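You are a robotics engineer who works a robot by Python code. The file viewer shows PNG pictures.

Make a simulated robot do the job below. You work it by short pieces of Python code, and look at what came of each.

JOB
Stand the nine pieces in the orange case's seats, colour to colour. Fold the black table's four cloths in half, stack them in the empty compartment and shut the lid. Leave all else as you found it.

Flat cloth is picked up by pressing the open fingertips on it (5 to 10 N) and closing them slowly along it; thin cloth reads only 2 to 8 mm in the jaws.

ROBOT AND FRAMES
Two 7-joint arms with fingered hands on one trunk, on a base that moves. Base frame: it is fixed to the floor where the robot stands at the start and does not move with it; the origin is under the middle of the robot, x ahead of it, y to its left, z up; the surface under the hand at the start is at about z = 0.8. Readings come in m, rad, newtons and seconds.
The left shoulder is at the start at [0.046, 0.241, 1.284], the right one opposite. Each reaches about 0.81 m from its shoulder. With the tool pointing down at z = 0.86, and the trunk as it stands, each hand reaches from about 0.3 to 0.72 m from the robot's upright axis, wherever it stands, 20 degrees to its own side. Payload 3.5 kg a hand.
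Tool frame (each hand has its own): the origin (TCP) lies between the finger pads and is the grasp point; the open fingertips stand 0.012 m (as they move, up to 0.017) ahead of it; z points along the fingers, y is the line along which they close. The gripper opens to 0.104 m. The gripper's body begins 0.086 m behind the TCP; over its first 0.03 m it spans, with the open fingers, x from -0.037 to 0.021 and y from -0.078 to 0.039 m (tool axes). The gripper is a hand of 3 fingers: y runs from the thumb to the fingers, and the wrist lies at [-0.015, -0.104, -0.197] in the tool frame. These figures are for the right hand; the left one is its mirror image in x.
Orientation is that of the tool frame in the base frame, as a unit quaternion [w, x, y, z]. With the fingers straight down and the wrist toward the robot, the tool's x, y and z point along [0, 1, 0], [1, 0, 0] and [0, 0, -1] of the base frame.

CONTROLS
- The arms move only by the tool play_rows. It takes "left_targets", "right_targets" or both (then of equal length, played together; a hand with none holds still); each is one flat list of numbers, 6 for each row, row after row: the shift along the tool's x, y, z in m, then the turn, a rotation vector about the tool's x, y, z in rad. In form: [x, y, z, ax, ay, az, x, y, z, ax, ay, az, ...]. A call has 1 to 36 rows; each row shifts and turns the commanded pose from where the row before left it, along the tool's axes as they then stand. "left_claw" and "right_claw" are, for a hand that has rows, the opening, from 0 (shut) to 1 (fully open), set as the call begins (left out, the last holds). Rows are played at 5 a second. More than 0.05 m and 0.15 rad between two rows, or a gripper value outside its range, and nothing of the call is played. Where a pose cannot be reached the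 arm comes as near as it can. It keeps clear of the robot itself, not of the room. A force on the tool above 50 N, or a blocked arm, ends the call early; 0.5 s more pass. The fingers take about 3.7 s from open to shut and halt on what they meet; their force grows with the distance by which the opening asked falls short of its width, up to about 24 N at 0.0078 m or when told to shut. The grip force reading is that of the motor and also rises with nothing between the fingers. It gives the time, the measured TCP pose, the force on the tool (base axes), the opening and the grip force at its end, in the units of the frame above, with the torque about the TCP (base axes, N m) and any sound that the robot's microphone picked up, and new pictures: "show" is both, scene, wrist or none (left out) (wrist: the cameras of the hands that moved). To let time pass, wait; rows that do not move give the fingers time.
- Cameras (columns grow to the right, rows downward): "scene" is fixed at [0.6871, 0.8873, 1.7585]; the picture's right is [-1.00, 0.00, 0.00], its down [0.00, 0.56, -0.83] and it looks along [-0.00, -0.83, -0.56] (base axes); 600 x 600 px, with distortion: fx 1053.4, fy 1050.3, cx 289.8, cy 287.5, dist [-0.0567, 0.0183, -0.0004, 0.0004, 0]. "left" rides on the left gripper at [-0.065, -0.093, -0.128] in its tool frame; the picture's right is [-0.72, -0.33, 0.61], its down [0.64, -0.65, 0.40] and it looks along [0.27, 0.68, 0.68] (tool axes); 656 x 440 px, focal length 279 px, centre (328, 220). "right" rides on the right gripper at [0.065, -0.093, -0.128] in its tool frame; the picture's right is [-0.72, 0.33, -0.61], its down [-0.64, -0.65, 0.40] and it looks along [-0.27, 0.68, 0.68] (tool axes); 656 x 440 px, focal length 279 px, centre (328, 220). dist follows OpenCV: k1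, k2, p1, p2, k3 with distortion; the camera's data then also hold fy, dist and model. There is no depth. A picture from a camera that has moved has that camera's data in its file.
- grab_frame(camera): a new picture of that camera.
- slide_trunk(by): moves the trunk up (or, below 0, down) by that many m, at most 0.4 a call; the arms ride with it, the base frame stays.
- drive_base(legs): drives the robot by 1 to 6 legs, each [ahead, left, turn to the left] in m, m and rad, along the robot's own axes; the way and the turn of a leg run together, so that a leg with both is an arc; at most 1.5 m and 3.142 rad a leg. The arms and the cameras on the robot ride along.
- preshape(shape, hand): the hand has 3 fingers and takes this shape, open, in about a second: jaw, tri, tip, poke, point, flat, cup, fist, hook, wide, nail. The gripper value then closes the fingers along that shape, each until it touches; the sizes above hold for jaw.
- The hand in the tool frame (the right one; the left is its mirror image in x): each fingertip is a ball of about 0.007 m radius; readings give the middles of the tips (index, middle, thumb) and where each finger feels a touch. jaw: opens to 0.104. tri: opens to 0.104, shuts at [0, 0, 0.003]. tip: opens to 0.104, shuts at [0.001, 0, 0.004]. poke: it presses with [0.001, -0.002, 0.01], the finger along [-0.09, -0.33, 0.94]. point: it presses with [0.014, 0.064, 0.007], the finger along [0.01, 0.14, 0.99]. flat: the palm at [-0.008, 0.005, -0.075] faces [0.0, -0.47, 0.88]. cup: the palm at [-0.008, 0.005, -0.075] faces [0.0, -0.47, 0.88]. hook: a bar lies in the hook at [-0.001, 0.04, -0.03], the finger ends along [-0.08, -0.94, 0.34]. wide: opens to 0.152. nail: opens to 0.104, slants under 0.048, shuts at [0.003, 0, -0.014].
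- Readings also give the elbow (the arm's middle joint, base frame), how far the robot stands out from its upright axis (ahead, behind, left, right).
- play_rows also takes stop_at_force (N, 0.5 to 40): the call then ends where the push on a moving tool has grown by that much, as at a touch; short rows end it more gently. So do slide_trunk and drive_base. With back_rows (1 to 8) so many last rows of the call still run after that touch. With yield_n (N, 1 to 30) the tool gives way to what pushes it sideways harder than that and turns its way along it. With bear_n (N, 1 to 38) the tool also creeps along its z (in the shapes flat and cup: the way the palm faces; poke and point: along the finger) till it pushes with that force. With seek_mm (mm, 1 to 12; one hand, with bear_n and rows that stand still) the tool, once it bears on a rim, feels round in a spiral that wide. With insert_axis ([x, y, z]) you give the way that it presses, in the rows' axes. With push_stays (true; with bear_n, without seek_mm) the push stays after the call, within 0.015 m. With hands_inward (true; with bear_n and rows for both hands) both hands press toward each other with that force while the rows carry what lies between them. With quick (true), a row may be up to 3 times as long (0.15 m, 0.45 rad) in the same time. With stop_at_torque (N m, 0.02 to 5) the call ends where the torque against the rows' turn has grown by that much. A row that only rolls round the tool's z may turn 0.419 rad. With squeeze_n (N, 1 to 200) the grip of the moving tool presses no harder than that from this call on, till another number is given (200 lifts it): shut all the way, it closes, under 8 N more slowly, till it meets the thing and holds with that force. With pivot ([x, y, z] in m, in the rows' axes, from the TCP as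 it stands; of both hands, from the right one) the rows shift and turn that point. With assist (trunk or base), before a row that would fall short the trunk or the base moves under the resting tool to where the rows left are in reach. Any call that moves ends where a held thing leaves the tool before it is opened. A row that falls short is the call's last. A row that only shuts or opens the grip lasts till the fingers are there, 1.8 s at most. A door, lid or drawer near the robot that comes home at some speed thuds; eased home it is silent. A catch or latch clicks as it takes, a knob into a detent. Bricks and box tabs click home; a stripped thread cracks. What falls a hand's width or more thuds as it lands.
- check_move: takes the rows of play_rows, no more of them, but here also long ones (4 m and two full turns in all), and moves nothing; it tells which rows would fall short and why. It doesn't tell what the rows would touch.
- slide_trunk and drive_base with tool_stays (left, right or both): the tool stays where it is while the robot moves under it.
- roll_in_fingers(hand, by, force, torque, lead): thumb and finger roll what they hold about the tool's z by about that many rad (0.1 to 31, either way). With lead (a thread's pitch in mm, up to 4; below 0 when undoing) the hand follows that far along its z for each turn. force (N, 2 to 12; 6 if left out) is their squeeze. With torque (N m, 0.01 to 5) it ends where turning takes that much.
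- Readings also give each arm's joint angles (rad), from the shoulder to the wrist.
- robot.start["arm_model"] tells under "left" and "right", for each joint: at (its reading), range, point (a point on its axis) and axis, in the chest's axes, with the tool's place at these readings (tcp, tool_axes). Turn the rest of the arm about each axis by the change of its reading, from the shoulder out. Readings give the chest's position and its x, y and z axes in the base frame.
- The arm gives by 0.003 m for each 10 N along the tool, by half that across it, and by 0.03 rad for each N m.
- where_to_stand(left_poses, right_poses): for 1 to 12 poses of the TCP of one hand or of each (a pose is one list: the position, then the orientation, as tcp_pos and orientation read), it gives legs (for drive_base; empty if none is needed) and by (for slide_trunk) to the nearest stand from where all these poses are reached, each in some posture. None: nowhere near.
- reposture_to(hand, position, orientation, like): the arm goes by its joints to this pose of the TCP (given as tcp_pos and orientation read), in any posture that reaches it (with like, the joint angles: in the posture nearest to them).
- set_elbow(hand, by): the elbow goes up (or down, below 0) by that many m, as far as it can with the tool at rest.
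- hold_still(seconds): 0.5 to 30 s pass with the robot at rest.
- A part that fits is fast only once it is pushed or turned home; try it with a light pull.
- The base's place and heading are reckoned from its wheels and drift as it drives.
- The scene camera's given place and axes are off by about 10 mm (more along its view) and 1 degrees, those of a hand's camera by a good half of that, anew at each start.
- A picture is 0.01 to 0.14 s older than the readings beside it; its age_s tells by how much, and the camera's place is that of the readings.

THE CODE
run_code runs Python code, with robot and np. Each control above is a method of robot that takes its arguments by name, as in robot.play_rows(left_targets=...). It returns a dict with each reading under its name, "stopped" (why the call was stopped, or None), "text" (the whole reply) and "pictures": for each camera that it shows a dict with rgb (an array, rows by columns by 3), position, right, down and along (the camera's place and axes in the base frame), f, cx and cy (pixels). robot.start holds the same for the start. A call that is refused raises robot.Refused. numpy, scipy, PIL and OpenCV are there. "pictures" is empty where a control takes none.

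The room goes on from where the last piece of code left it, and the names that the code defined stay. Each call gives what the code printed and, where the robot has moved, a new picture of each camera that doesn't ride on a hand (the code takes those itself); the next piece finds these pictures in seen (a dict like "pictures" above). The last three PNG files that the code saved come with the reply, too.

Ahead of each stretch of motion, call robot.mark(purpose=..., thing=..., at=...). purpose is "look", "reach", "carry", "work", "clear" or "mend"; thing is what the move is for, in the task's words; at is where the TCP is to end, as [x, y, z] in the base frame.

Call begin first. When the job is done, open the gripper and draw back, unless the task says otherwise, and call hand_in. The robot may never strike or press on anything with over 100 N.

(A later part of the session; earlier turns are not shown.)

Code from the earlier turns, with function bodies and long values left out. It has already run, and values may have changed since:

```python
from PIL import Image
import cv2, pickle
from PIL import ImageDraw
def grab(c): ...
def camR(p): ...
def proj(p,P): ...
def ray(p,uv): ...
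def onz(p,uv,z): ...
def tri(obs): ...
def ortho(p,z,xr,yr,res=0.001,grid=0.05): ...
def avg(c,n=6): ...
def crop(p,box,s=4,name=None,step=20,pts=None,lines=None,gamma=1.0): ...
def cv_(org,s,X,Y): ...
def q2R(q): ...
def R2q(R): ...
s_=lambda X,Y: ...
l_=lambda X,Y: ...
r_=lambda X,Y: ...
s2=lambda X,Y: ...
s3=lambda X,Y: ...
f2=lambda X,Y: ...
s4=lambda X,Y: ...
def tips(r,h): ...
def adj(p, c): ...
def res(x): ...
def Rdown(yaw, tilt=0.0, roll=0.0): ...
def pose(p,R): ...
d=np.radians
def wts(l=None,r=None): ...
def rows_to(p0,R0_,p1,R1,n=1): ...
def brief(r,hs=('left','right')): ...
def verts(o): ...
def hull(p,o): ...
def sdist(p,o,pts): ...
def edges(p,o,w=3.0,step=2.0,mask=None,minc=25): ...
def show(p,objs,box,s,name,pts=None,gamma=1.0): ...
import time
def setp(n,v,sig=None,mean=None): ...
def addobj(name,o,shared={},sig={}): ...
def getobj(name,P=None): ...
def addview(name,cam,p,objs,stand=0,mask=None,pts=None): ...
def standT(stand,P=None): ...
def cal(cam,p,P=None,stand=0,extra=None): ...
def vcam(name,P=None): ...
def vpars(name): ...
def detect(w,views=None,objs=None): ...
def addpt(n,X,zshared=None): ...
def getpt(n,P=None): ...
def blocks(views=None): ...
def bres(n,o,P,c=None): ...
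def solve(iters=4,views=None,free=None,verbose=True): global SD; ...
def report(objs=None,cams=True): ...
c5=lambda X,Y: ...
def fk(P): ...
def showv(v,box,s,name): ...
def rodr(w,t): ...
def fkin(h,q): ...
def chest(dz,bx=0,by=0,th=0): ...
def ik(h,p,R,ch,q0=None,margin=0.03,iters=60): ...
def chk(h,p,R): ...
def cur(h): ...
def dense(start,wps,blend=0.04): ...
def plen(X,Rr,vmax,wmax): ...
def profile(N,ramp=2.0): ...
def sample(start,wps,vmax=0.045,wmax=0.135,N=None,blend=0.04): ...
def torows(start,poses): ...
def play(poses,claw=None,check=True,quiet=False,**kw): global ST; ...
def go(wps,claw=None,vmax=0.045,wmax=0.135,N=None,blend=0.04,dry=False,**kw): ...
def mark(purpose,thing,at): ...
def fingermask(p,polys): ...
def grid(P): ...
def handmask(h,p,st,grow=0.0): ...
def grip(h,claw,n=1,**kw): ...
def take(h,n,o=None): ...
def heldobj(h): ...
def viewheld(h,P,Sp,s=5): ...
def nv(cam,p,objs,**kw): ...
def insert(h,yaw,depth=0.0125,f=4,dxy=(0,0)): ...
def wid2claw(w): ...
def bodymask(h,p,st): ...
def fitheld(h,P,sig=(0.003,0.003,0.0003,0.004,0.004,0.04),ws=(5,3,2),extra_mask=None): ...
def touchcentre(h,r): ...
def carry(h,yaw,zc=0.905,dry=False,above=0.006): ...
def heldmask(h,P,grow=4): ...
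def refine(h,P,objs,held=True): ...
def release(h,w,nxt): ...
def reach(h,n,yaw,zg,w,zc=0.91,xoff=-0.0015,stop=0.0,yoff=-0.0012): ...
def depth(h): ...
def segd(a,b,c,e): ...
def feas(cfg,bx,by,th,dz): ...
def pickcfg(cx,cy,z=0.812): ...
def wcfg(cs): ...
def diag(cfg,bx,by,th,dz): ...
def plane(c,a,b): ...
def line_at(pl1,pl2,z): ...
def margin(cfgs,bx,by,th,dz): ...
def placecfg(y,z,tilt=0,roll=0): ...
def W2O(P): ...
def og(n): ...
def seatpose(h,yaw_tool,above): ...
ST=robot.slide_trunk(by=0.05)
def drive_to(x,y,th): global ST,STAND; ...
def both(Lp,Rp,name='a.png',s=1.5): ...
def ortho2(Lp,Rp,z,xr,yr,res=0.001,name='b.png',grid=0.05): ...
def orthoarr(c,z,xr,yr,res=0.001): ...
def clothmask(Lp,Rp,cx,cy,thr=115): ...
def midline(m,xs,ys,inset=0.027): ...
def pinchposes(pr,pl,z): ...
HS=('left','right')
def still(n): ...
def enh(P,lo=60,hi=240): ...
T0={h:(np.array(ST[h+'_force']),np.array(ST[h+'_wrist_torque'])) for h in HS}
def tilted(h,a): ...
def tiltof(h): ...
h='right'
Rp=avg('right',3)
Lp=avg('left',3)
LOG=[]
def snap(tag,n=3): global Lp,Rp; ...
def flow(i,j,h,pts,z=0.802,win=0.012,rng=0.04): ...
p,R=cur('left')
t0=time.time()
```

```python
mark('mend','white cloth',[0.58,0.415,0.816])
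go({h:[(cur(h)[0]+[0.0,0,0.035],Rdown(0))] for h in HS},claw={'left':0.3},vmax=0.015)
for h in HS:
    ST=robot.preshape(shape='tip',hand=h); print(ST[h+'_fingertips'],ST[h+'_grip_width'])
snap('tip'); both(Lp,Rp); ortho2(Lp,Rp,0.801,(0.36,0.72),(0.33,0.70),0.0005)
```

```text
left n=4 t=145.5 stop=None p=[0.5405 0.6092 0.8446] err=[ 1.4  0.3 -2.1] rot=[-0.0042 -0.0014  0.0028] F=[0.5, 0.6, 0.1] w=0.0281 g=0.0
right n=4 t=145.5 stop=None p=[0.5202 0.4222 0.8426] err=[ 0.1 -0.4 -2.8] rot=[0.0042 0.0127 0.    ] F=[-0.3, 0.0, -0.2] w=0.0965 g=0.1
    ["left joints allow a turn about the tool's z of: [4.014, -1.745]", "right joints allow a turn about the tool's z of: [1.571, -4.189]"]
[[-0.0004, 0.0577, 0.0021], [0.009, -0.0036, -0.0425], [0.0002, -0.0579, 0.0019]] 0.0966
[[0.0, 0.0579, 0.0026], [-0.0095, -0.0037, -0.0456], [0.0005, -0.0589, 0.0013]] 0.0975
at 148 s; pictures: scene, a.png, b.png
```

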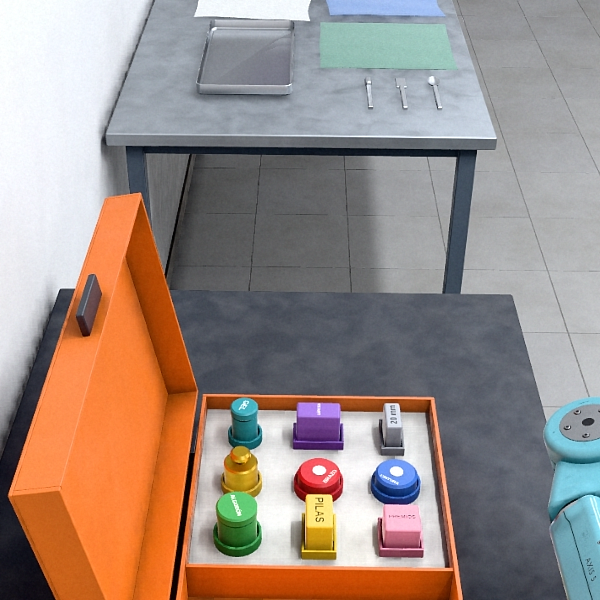

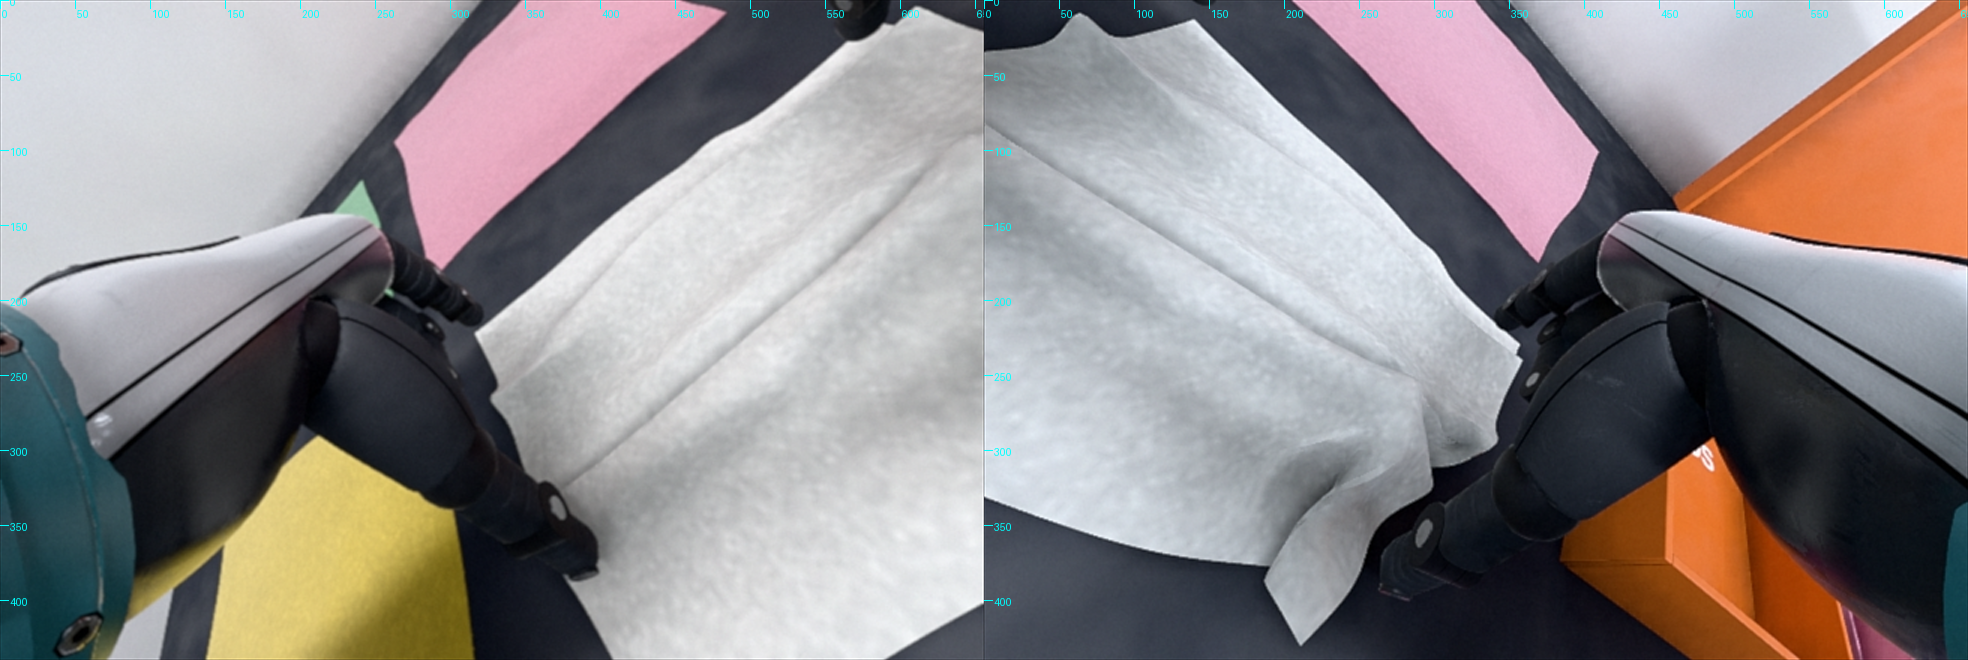

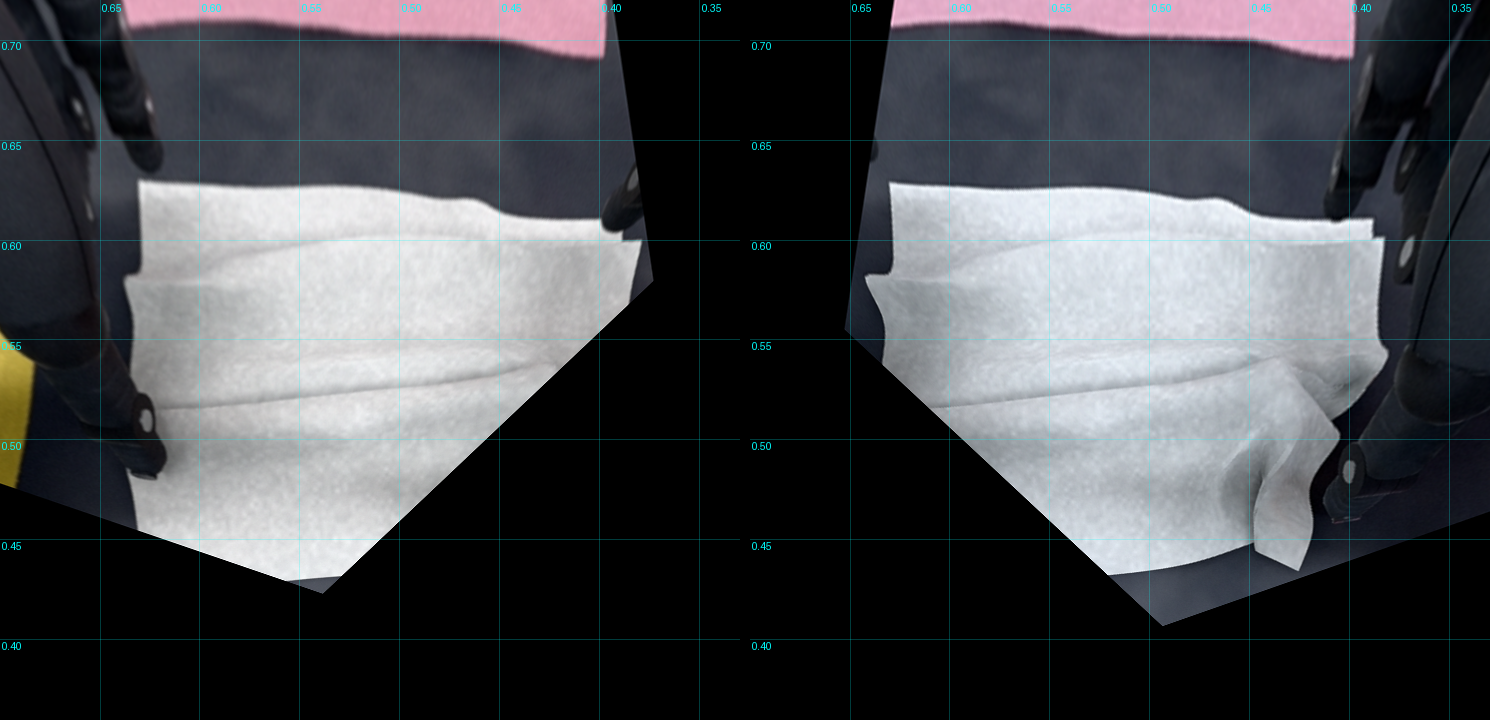

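```python
tg={'left':np.array([0.578,0.606,0.8155]),'right':np.array([0.581,0.413,0.8155])}
mark('mend','white cloth',tg['right'])
go({h:[(tg[h]+[0,0,0.028],Rdown(0),0.012),(tg[h],Rdown(0))] for h in HS},claw={h:0.37 for h in HS},vmax=0.012,N=12)
T0={h:(np.array(ST[h+'_force']),np.array(ST[h+'_wrist_torque'])) for h in HS}
def loads():
    for h in HS: print(' ',h,'dF',np.array(ST[h+'_force'])-T0[h][0],'dT',np.array(ST[h+'_wrist_torque'])-T0[h][1],ST[h+'_fingertips'],ST.get(h+'_touch'),tiltof(h))
play(still(5),check=False,bear_n=6); loads()
snap('pressed'); both(Lp,Rp,'c.png')
play(still(15),claw={h:0 for h in HS},check=False,bear_n=6,squeeze_n=7.5); loads()
snap('closed'); both(Lp,Rp); ortho2(Lp,Rp,0.801,(0.42,0.72),(0.33,0.70),0.0005)
```

```text
left n=12 t=150.3 stop=None p=[0.5784 0.6062 0.8154] err=[ 0.4  0.2 -0.1] rot=[0.0057 0.     0.0028] F=[-0.1, 0.5, 0.6] w=0.039 g=0.1
right n=12 t=150.3 stop=None p=[0.5815 0.4137 0.8153] err=[ 0.5  0.7 -0.2] rot=[0.0014 0.0042 0.    ] F=[-0.3, 0.8, 0.1] w=0.0365 g=0.1
    ["left joints allow a turn about the tool's z of: [3.142, -2.094]", "right joints allow a turn about the tool's z of: [2.094, -3.665]"]
left n=5 t=151.8 stop=None p=[0.5788 0.6057 0.8122] err=[ 0.4 -0.5 -3.2] rot=[-0.0028 -0.0028 -0.0057] F=[-0.7, 1.2, 6.5] w=0.0389 g=0.2
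right n=5 t=151.8 stop=None p=[0.5815 0.4139 0.8118] err=[ 0.   0.2 -3.5] rot=[-0.0057 -0.0028  0.    ] F=[-0.7, 0.1, 4.7] w=0.0395 g=0.0
    ['left_mean force: [-0.1, 0.8, 4.41]', 'left_touch: [-, -, [-0.0042, -0.0312, 0.0119]]', 'right_mean force: [-0.56, 0.05, 4.35]', 'right_touch: [[0.0036, 0.0277, 0.012], -, -]', "left joints allow a turn about the tool's z of: [2.967, -2.094]", "right joints allow a turn about the tool's z of: [2.094, -3.665]"]
  left dF [-0.6  0.7  5.9] dT [0.01 0.13 0.07] [[-0.0002, 0.0255, 0.0044], [0.0084, -0.0037, -0.0477], [0.0001, -0.0278, 0.003]] [None, None, [-0.0042, -0.0312, 0.0119]] (0.0028, 0.0028)
  right dF [-0.4 -0.7  4.6] dT [ 0.05 -0.13  0.  ] [[0.0003, 0.0256, 0.0045], [-0.0088, -0.0034, -0.0469], [0.0, -0.0274, 0.0034]] [[0.0036, 0.0277, 0.012], None, None] (-0.0014, -0.0042)
left n=15 t=157.2 stop=None p=[0.5785 0.6062 0.8115] err=[-0.3  0.5 -0.7] rot=[ 0.0014 -0.0042 -0.    ] F=[0.1, 0.6, 5.7] w=0.0086 g=7.9
right n=15 t=157.2 stop=None p=[0.5809 0.414  0.8125] err=[-0.6  0.1  0.7] rot=[ 0.0042 -0.0014  0.0028] F=[-2.6, 0.4, 5.8] w=0.0 g=7.0
    ['left_mean force: [-0.31, 0.73, 6.07]', 'right_mean force: [-2.34, 0.51, 5.7]', "left joints allow a turn about the tool's z of: [2.967, -2.094]", "right joints allow a turn about the tool's z of: [2.094, -3.665]"]
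  left dF [0.2 0.1 5.1] dT [ 0.02 -0.06  0.02] [[-0.0004, 0.0106, 0.003], [0.0081, -0.0016, -0.0585], [-0.001, -0.0039, 0.0017]] None (0.0071, 0.0043)
  right dF [-2.3 -0.4  5.7] dT [0.08 0.06 0.01] [[0.0027, 0.0032, 0.0043], [-0.0087, -0.0033, -0.0578], [0.0005, -0.0118, 0.0044]] None (0.0, 0.0)
at 157 s; pictures: scene, c.png, a.png, b.png
```

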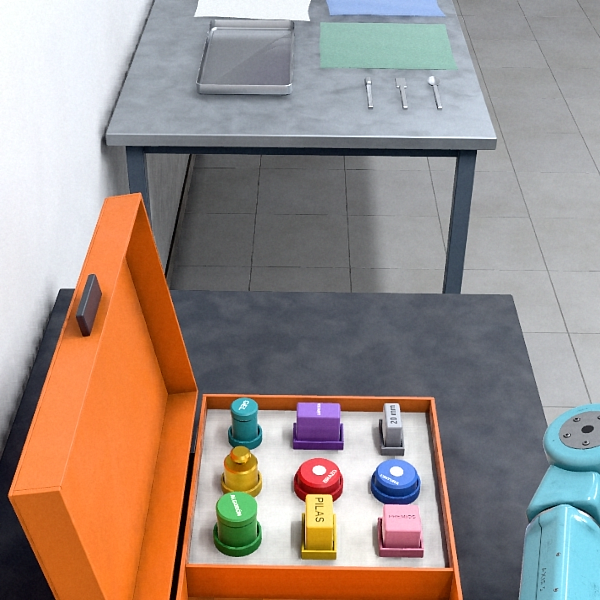

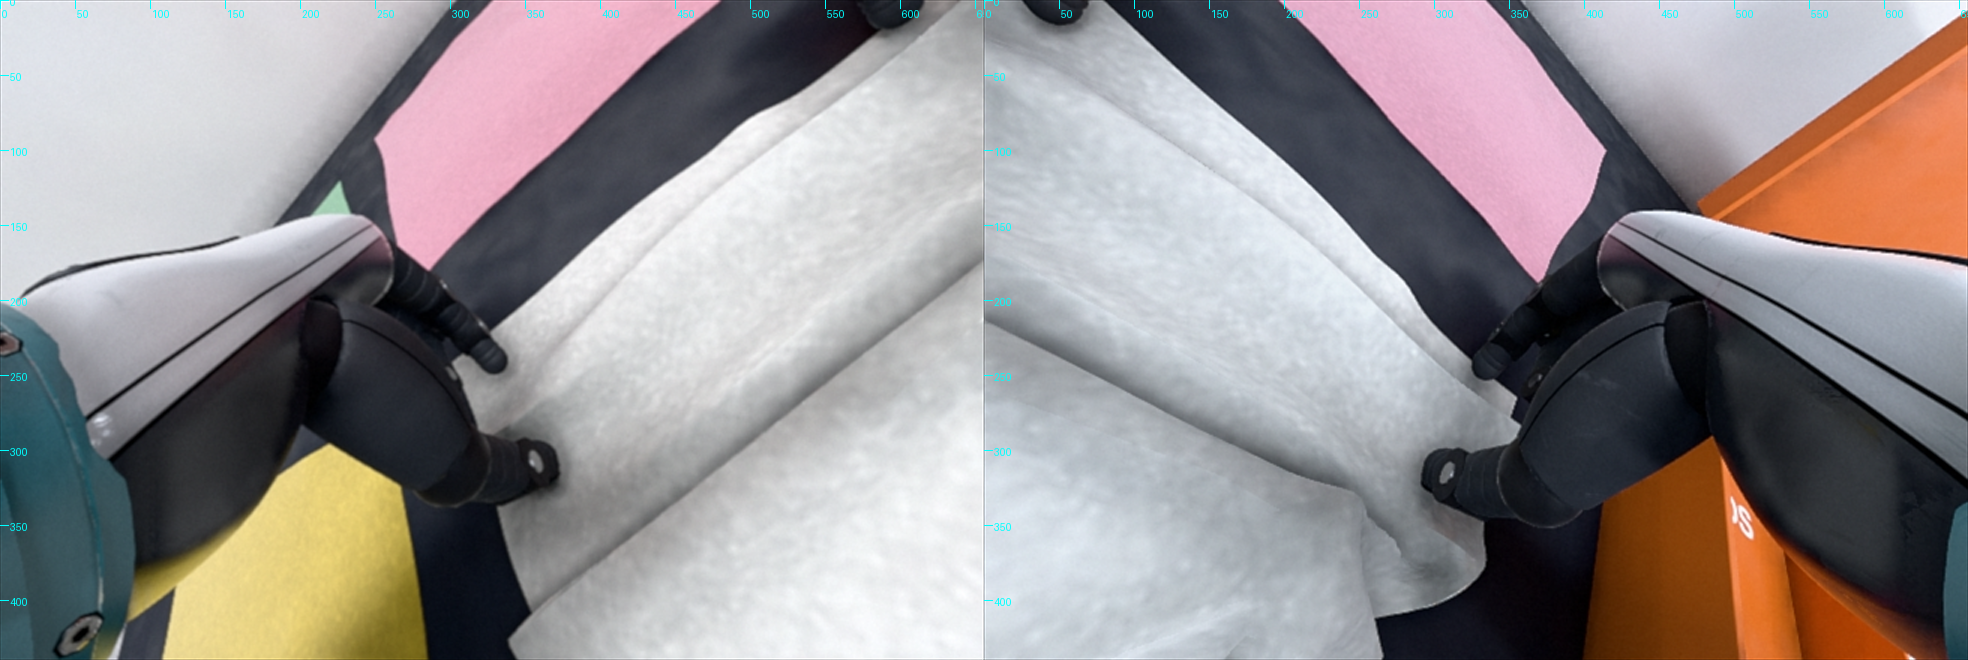

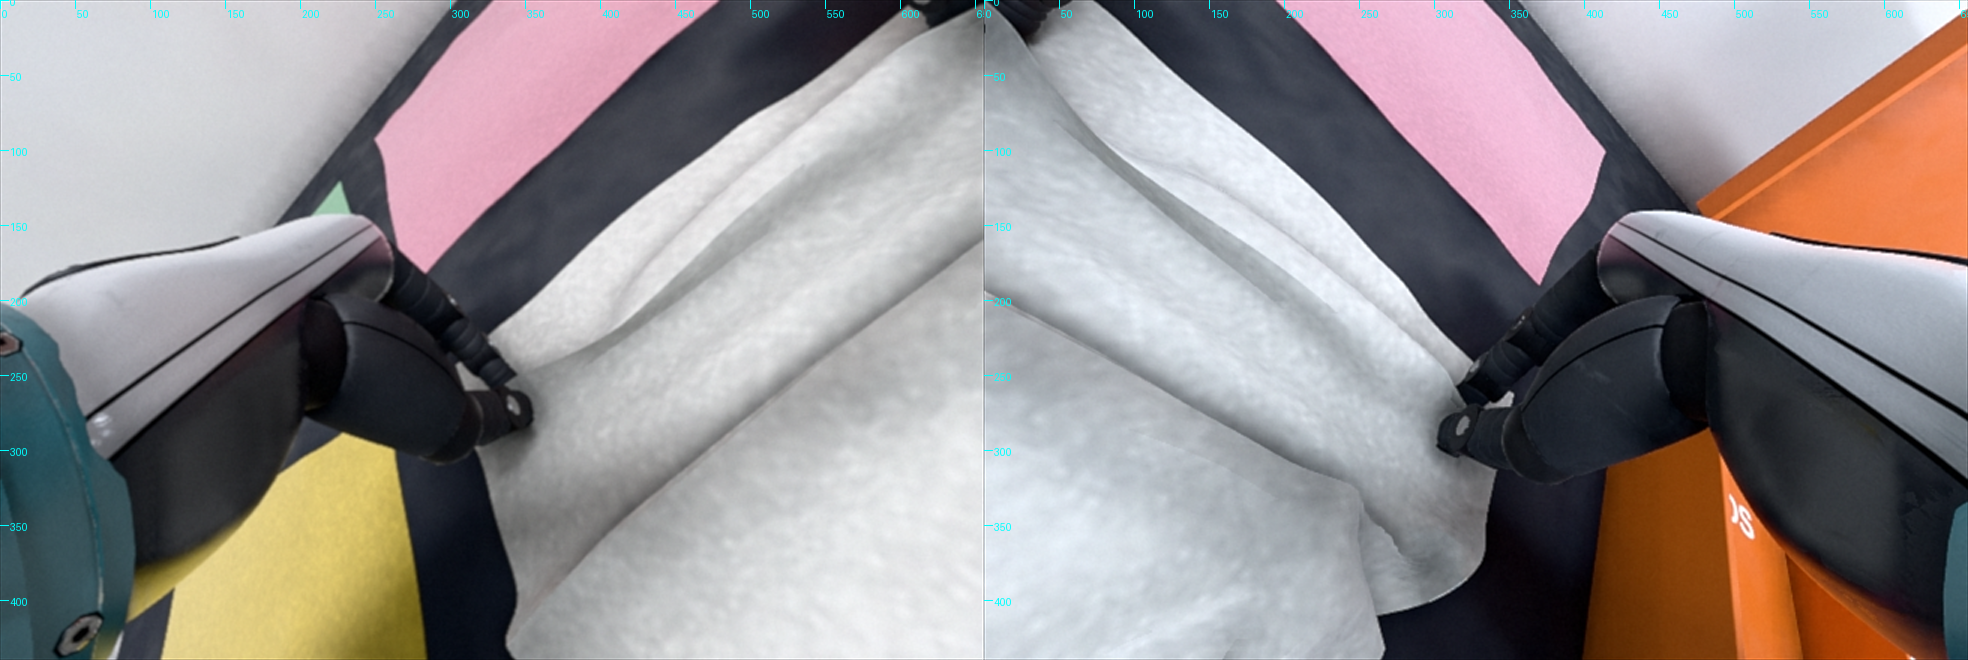

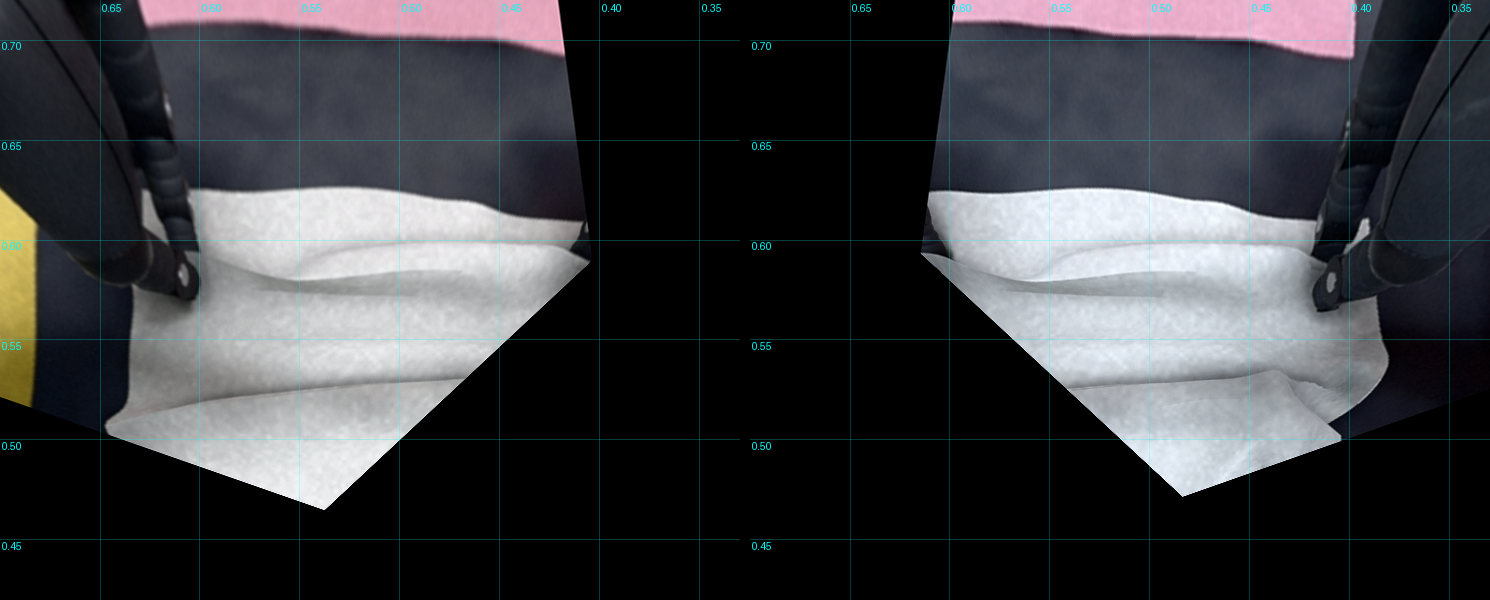

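```python
mark('mend','white cloth',cur('right')[0]+[0,0,0.04])
go({h:[(cur(h)[0]+[0,0,0.04],cur(h)[1])] for h in HS},vmax=0.01); loads()
snap('lifted'); both(Lp,Rp)
```

```text
left n=6 t=158.8 stop=None p=[0.5789 0.6063 0.8486] err=[ 0.4  0.1 -2.9] rot=[ 0.      0.0057 -0.0028] F=[0.8, 0.7, -0.3] w=0.0085 g=7.4
right n=6 t=158.8 stop=None p=[0.5813 0.4137 0.8491] err=[ 0.4 -0.3 -3.4] rot=[-0.0028 -0.      0.    ] F=[-0.4, 0.3, -0.4] w=0.0 g=8.0
    ["left joints allow a turn about the tool's z of: [3.665, -1.92]", "right joints allow a turn about the tool's z of: [1.92, -3.665]"]
  left dF [ 0.9  0.2 -0.9] dT [-0.05  0.07 -0.03] [[-0.0004, 0.0106, 0.003], [0.0081, -0.0016, -0.0585], [-0.001, -0.0039, 0.0017]] None (0.0014, 0.0042)
  right dF [-0.1 -0.5 -0.5] dT [ 0.09 -0.03  0.02] [[0.0027, 0.0032, 0.0043], [-0.0087, -0.0033, -0.0578], [0.0005, -0.0118, 0.0044]] None (-0.0, -0.0028)
at 159 s; pictures: scene, a.png
```

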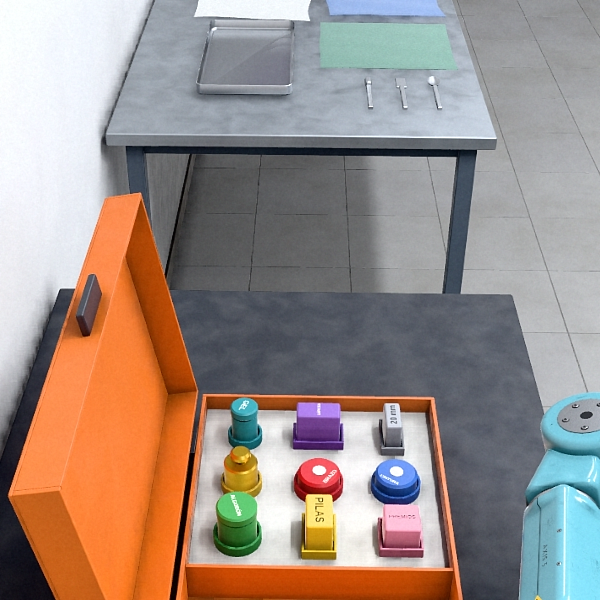

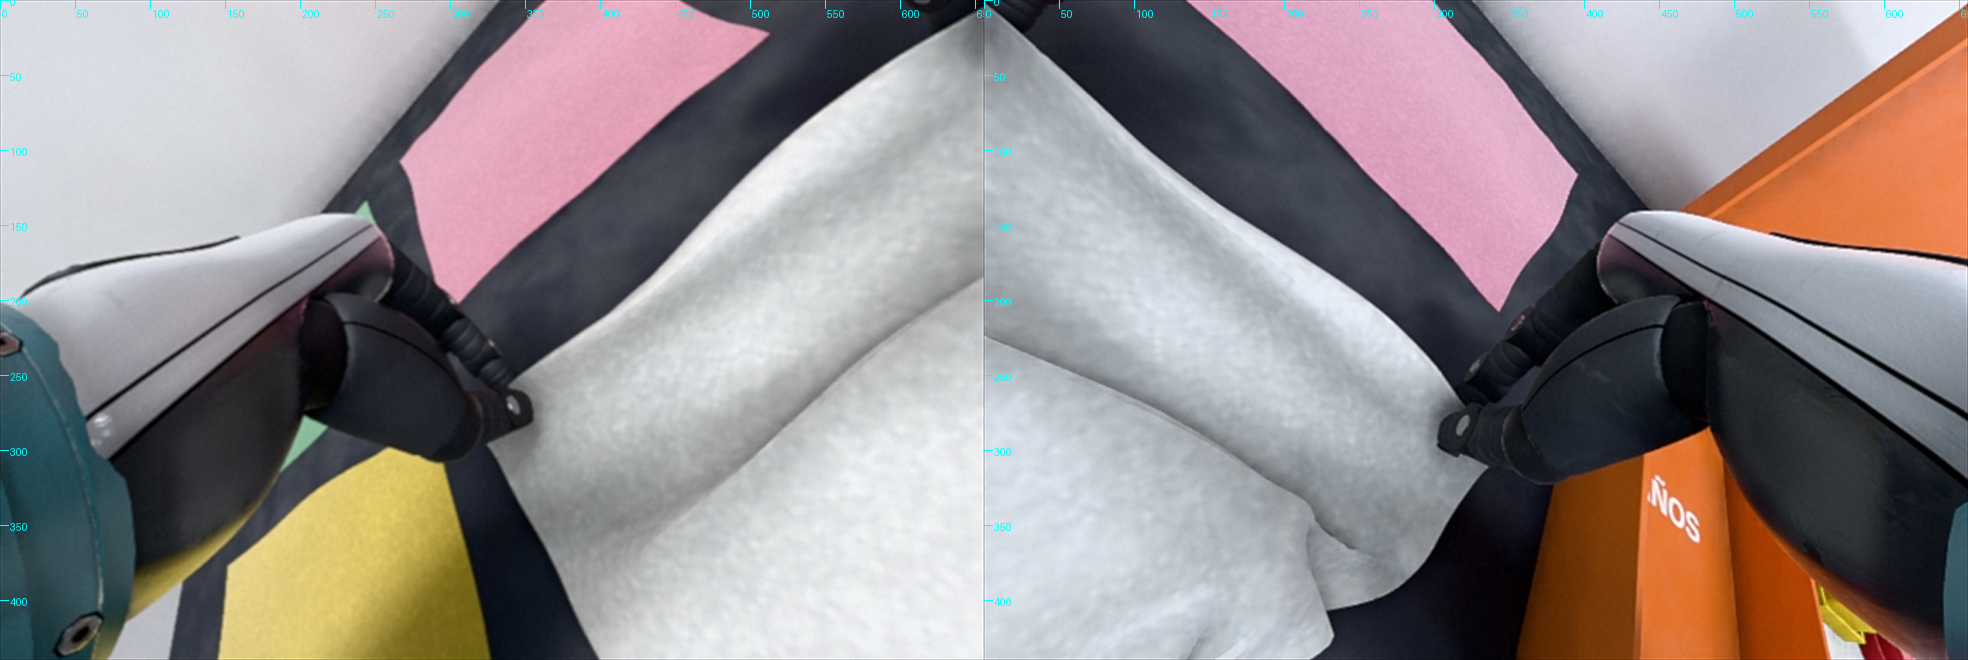

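```python
for xx,tl in [(0.50,10),(0.48,15),(0.46,15),(0.44,20),(0.42,20)]:
    w={h:[([0.55,cur(h)[0][1],0.95],Rdown(0,d(tl/2)),0.05),([xx,cur(h)[0][1],1.04],Rdown(0,d(tl)))] for h in HS}
    poses={h:sample(cur(h),w[h],0.025) for h in HS}; n=max(len(v) for v in poses.values()); poses={h:sample(cur(h),w[h],0.025,N=n) for h in HS}
    print(xx,tl,robot.check_move(**{h+'_targets':torows(cur(h),ps) for h,ps in poses.items()})['text'].split('fingertips')[0][:330])
```

```text
0.5 10 every row is in reach
left 
0.48 15 every row is in reach
left 
0.46 15 left hand would fall short: row 11 (row 11: joint 4, 6 at its end (1 is at the shoulder); short by 0.006 m and 0.0 rad; the last pose is in reach with the trunk moved by -0.05 m; with assist the robot looks for a place from which the rows are in reach)
right hand would fall short: row 10, 11 (row 10: joint 4 at its end (1 is at 
0.44 20 left hand would fall short: row 10, 11, 12 (row 10: joint 4, 6 at its end (1 is at the shoulder); short by 0.023 m and 0.035 rad; the last pose is in reach with the trunk moved by 0.15 m; with assist the robot looks for a place from which the rows are in reach)
right hand would fall short: row 9, 10, 11, 12 (row 9: joint 4 at it
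0.42 20 left hand would fall short: row 10, 11, 12, 13 (row 10: joint 4, 6 at its end (1 is at the shoulder); short by 0.021 m and 0.017 rad; the last pose is in reach with the trunk moved by 0.2 m; with assist the robot looks for a place from which the rows are in reach)
right hand would fall short: row 9, 10, 11, 12, 13 (row 9: joint
at 159 s; pictures: scene
```

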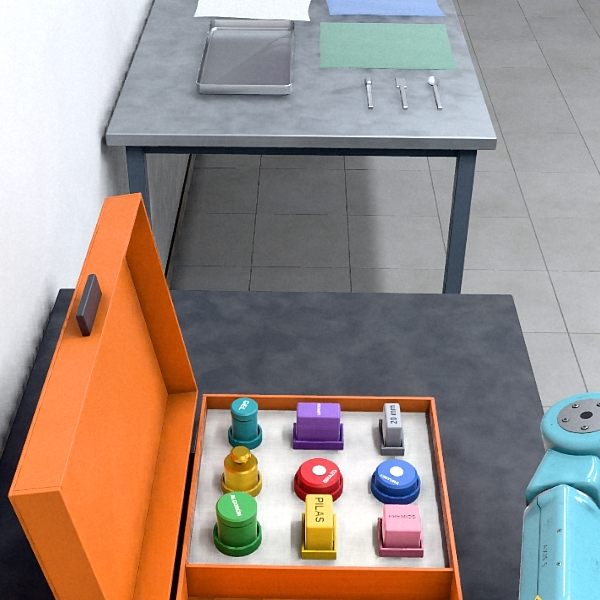

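```python
w={h:[([0.54,cur(h)[0][1],0.95],Rdown(0,d(5)),0.05),([0.49,cur(h)[0][1],1.04],Rdown(0,d(12)))] for h in HS}
mark('mend','white cloth',w['right'][-1][0])
go(w,vmax=0.022); loads()
snap('hang'); both(Lp,Rp)
```

```text
left n=12 t=161.8 stop=None p=[0.4901 0.6062 1.04  ] err=[ 0.1 -0.1  0. ] rot=[ 0.0013 -0.0016  0.0016] F=[0.1, 0.5, 0.2] w=0.0085 g=7.4
right n=12 t=161.8 stop=None p=[0.4907 0.4133 1.0398] err=[ 0.7 -0.4 -0.2] rot=[-0.      0.0025  0.    ] F=[-0.4, -0.1, 0.4] w=0.0 g=7.0
    ["left joints allow a turn about the tool's z of: [4.538, -2.094]", "right joints allow a turn about the tool's z of: [2.094, -4.538]"]
  left dF [ 0.2  0.  -0.4] dT [-0.01  0.   -0.04] [[-0.0004, 0.0106, 0.003], [0.0081, -0.0016, -0.0585], [-0.001, -0.0039, 0.0017]] None (0.211, 0.0013)
  right dF [-0.1 -0.9  0.3] dT [0.13 0.05 0.04] [[0.0027, 0.0032, 0.0043], [-0.0087, -0.0033, -0.0578], [0.0005, -0.0118, 0.0044]] None (0.2069, 0.0)
at 162 s; pictures: scene, a.png
```

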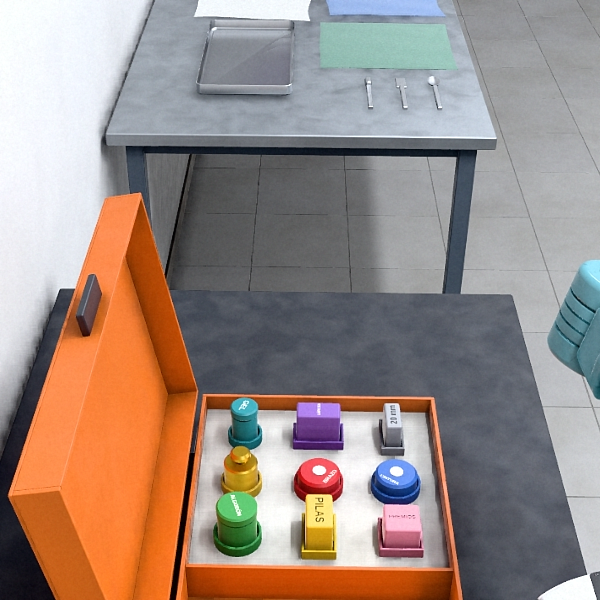

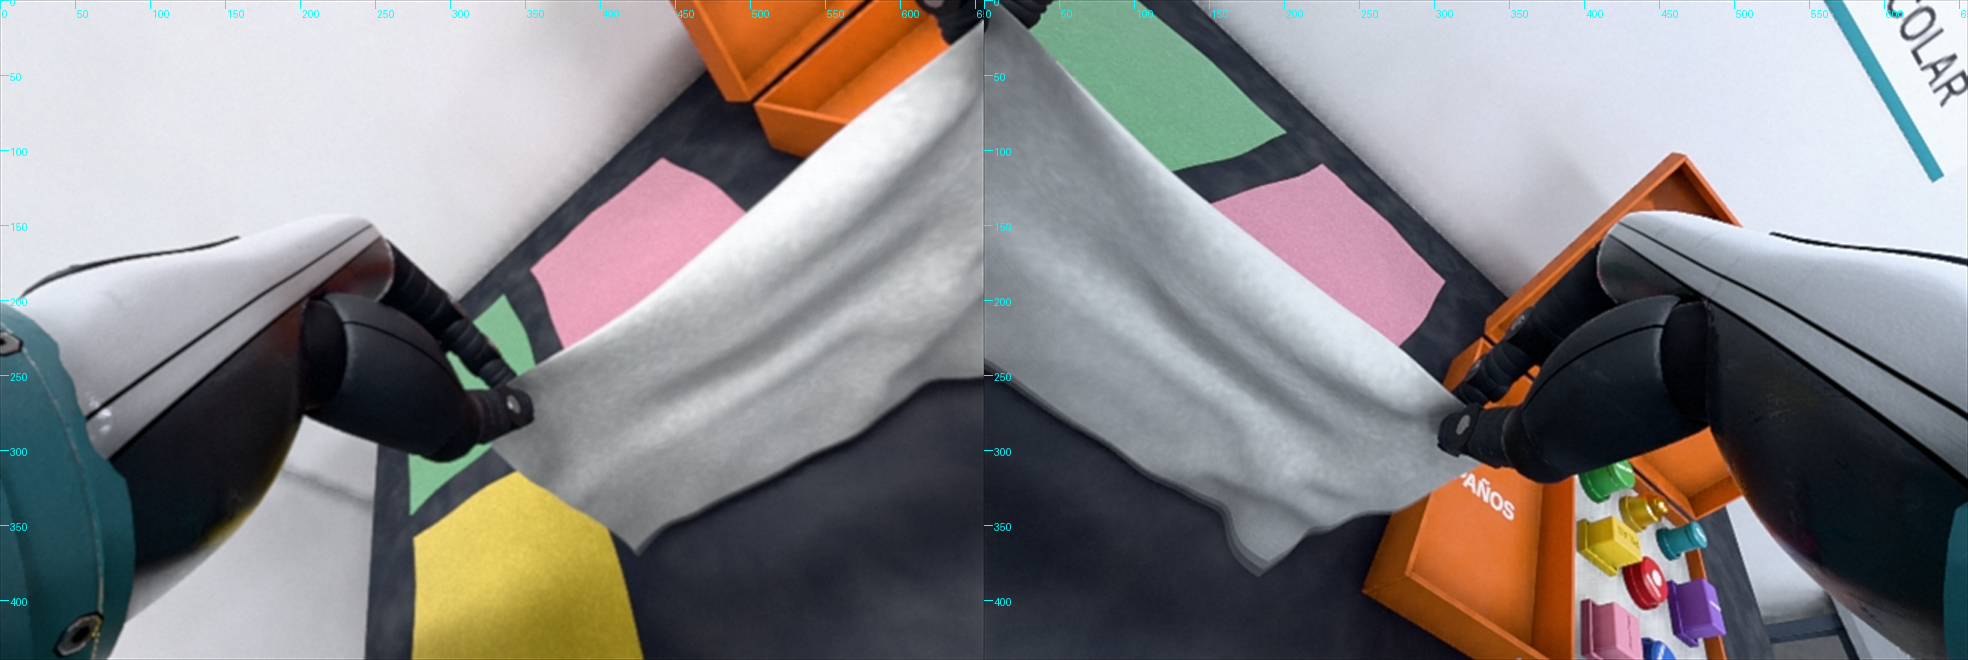

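```python
snap('hang2',2); both(Lp,Rp)
def vert(c,x0,yr,zr,res=0.0007,axis=0):
    ys=np.arange(yr[1],yr[0],-res); zs=np.arange(zr[1],zr[0],-res); Z,Y=np.meshgrid(zs,ys,indexing='ij')
    P=np.c_[np.full(Y.size,x0),Y.ravel(),Z.ravel()] if axis==0 else np.c_[Y.ravel(),np.full(Y.size,x0),Z.ravel()]
    uv=proj(c,P).astype(np.float32)
    im=Image.fromarray(cv2.remap(c['rgb'],uv[:,0].reshape(Y.shape),uv[:,1].reshape(Y.shape),cv2.INTER_CUBIC)); dd=ImageDraw.Draw(im,'RGBA')
    for z in np.arange(np.ceil(zr[0]/.05)*.05,zr[1],.05): r=(zr[1]-z)/res; dd.line([(0,r),(im.width,r)],fill=(0,255,255,70)); dd.text((2,r),f'{z:.2f}',fill=(0,255,255,255))
    for y in np.arange(np.ceil(yr[0]/.05)*.05,yr[1],.05): cc=(yr[1]-y)/res; dd.line([(cc,0),(cc,im.height)],fill=(0,255,255,70)); dd.text((cc+2,2),f'{y:.2f}',fill=(0,255,255,255))
    return im
def side(a,b,name):
    im=Image.new('RGB',(a.width+b.width+10,max(a.height,b.height))); im.paste(a,(0,0)); im.paste(b,(a.width+10,0)); im.save(name)
side(vert(cal('left',Lp),0.49,(0.33,0.70),(0.72,1.08)),vert(cal('right',Rp),0.49,(0.33,0.70),(0.72,1.08)),'b.png')
```

```text
at 166 s; pictures: a.png, b.png
```

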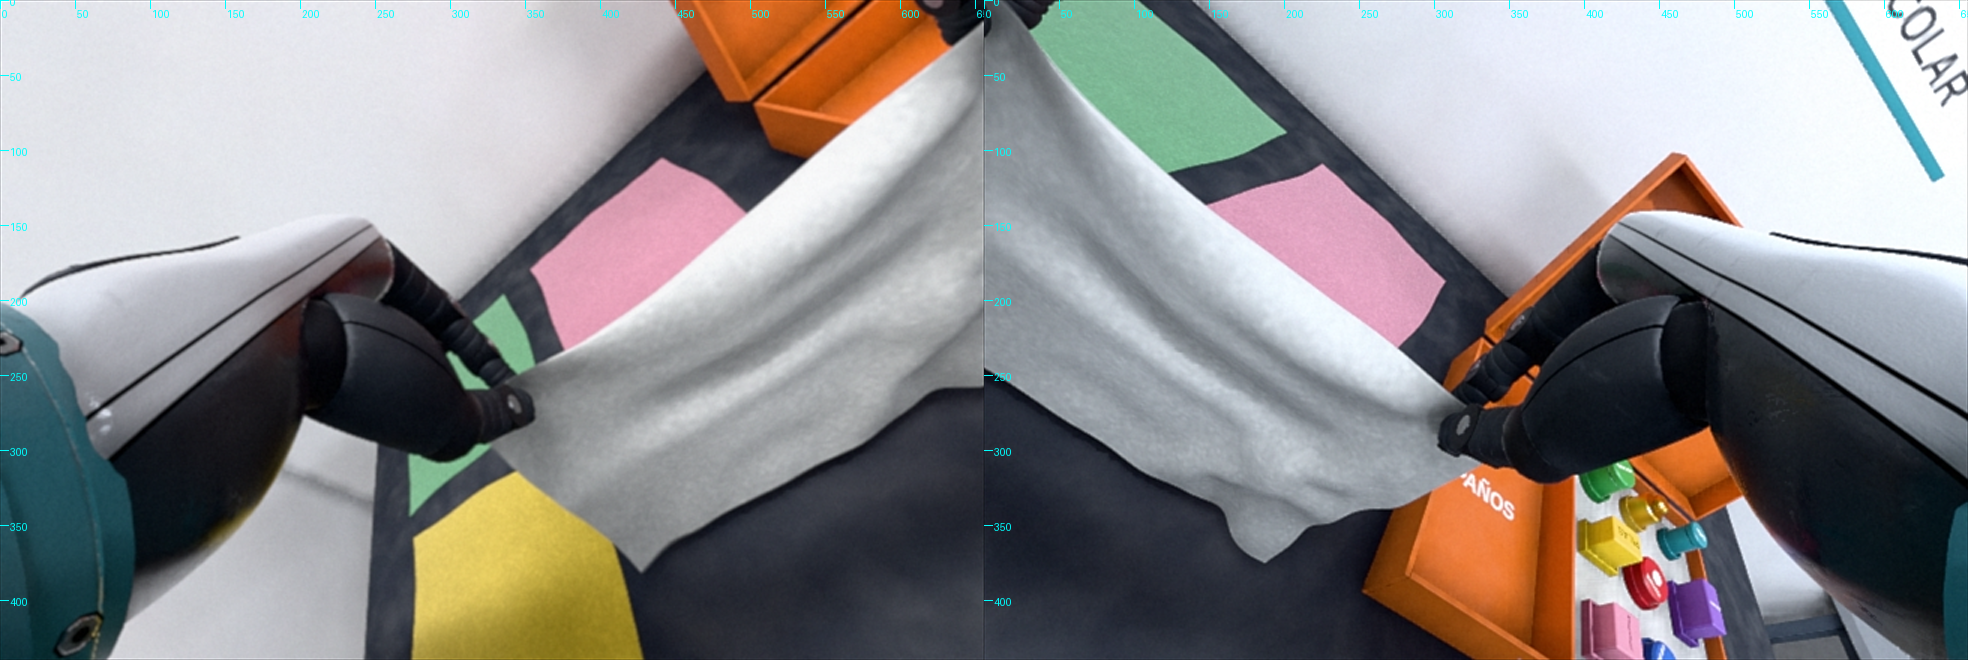

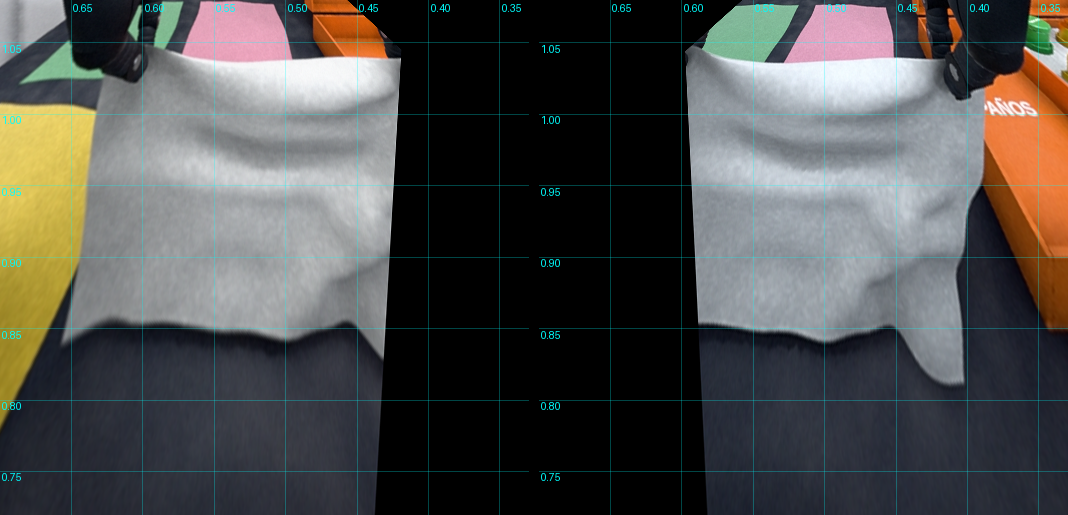

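```python
ys_={'left':0.609,'right':0.411}
w={h:[([0.476,ys_[h],1.008],Rdown(0,d(13)),0.012),([0.60,ys_[h],0.895],Rdown(0,d(10)),0.04),([0.678,ys_[h],0.826],Rdown(0,d(5)))] for h in HS}
mark('mend','white cloth',w['right'][-1][0])
go(w,vmax=0.018)
snap('laid',2); both(Lp,Rp); ortho2(Lp,Rp,0.801,(0.42,0.76),(0.33,0.70),0.0005)
```

```text
left n=19 t=170.1 stop=None p=[0.6776 0.6087 0.8255] err=[-0.4 -0.3 -0.5] rot=[-0.0001 -0.0004  0.0014] F=[-0.4, 0.5, 0.5] w=0.0085 g=7.7
right n=19 t=170.1 stop=None p=[0.6779 0.4114 0.8266] err=[-0.1  0.4  0.6] rot=[ 0.     -0.0005  0.    ] F=[-0.7, 0.2, 0.5] w=0.0 g=8.2
    ["left joints allow a turn about the tool's z of: [0.698, -1.571]", "right joints allow a turn about the tool's z of: [1.571, -0.698]"]
at 170 s; pictures: scene, a.png, b.png
```

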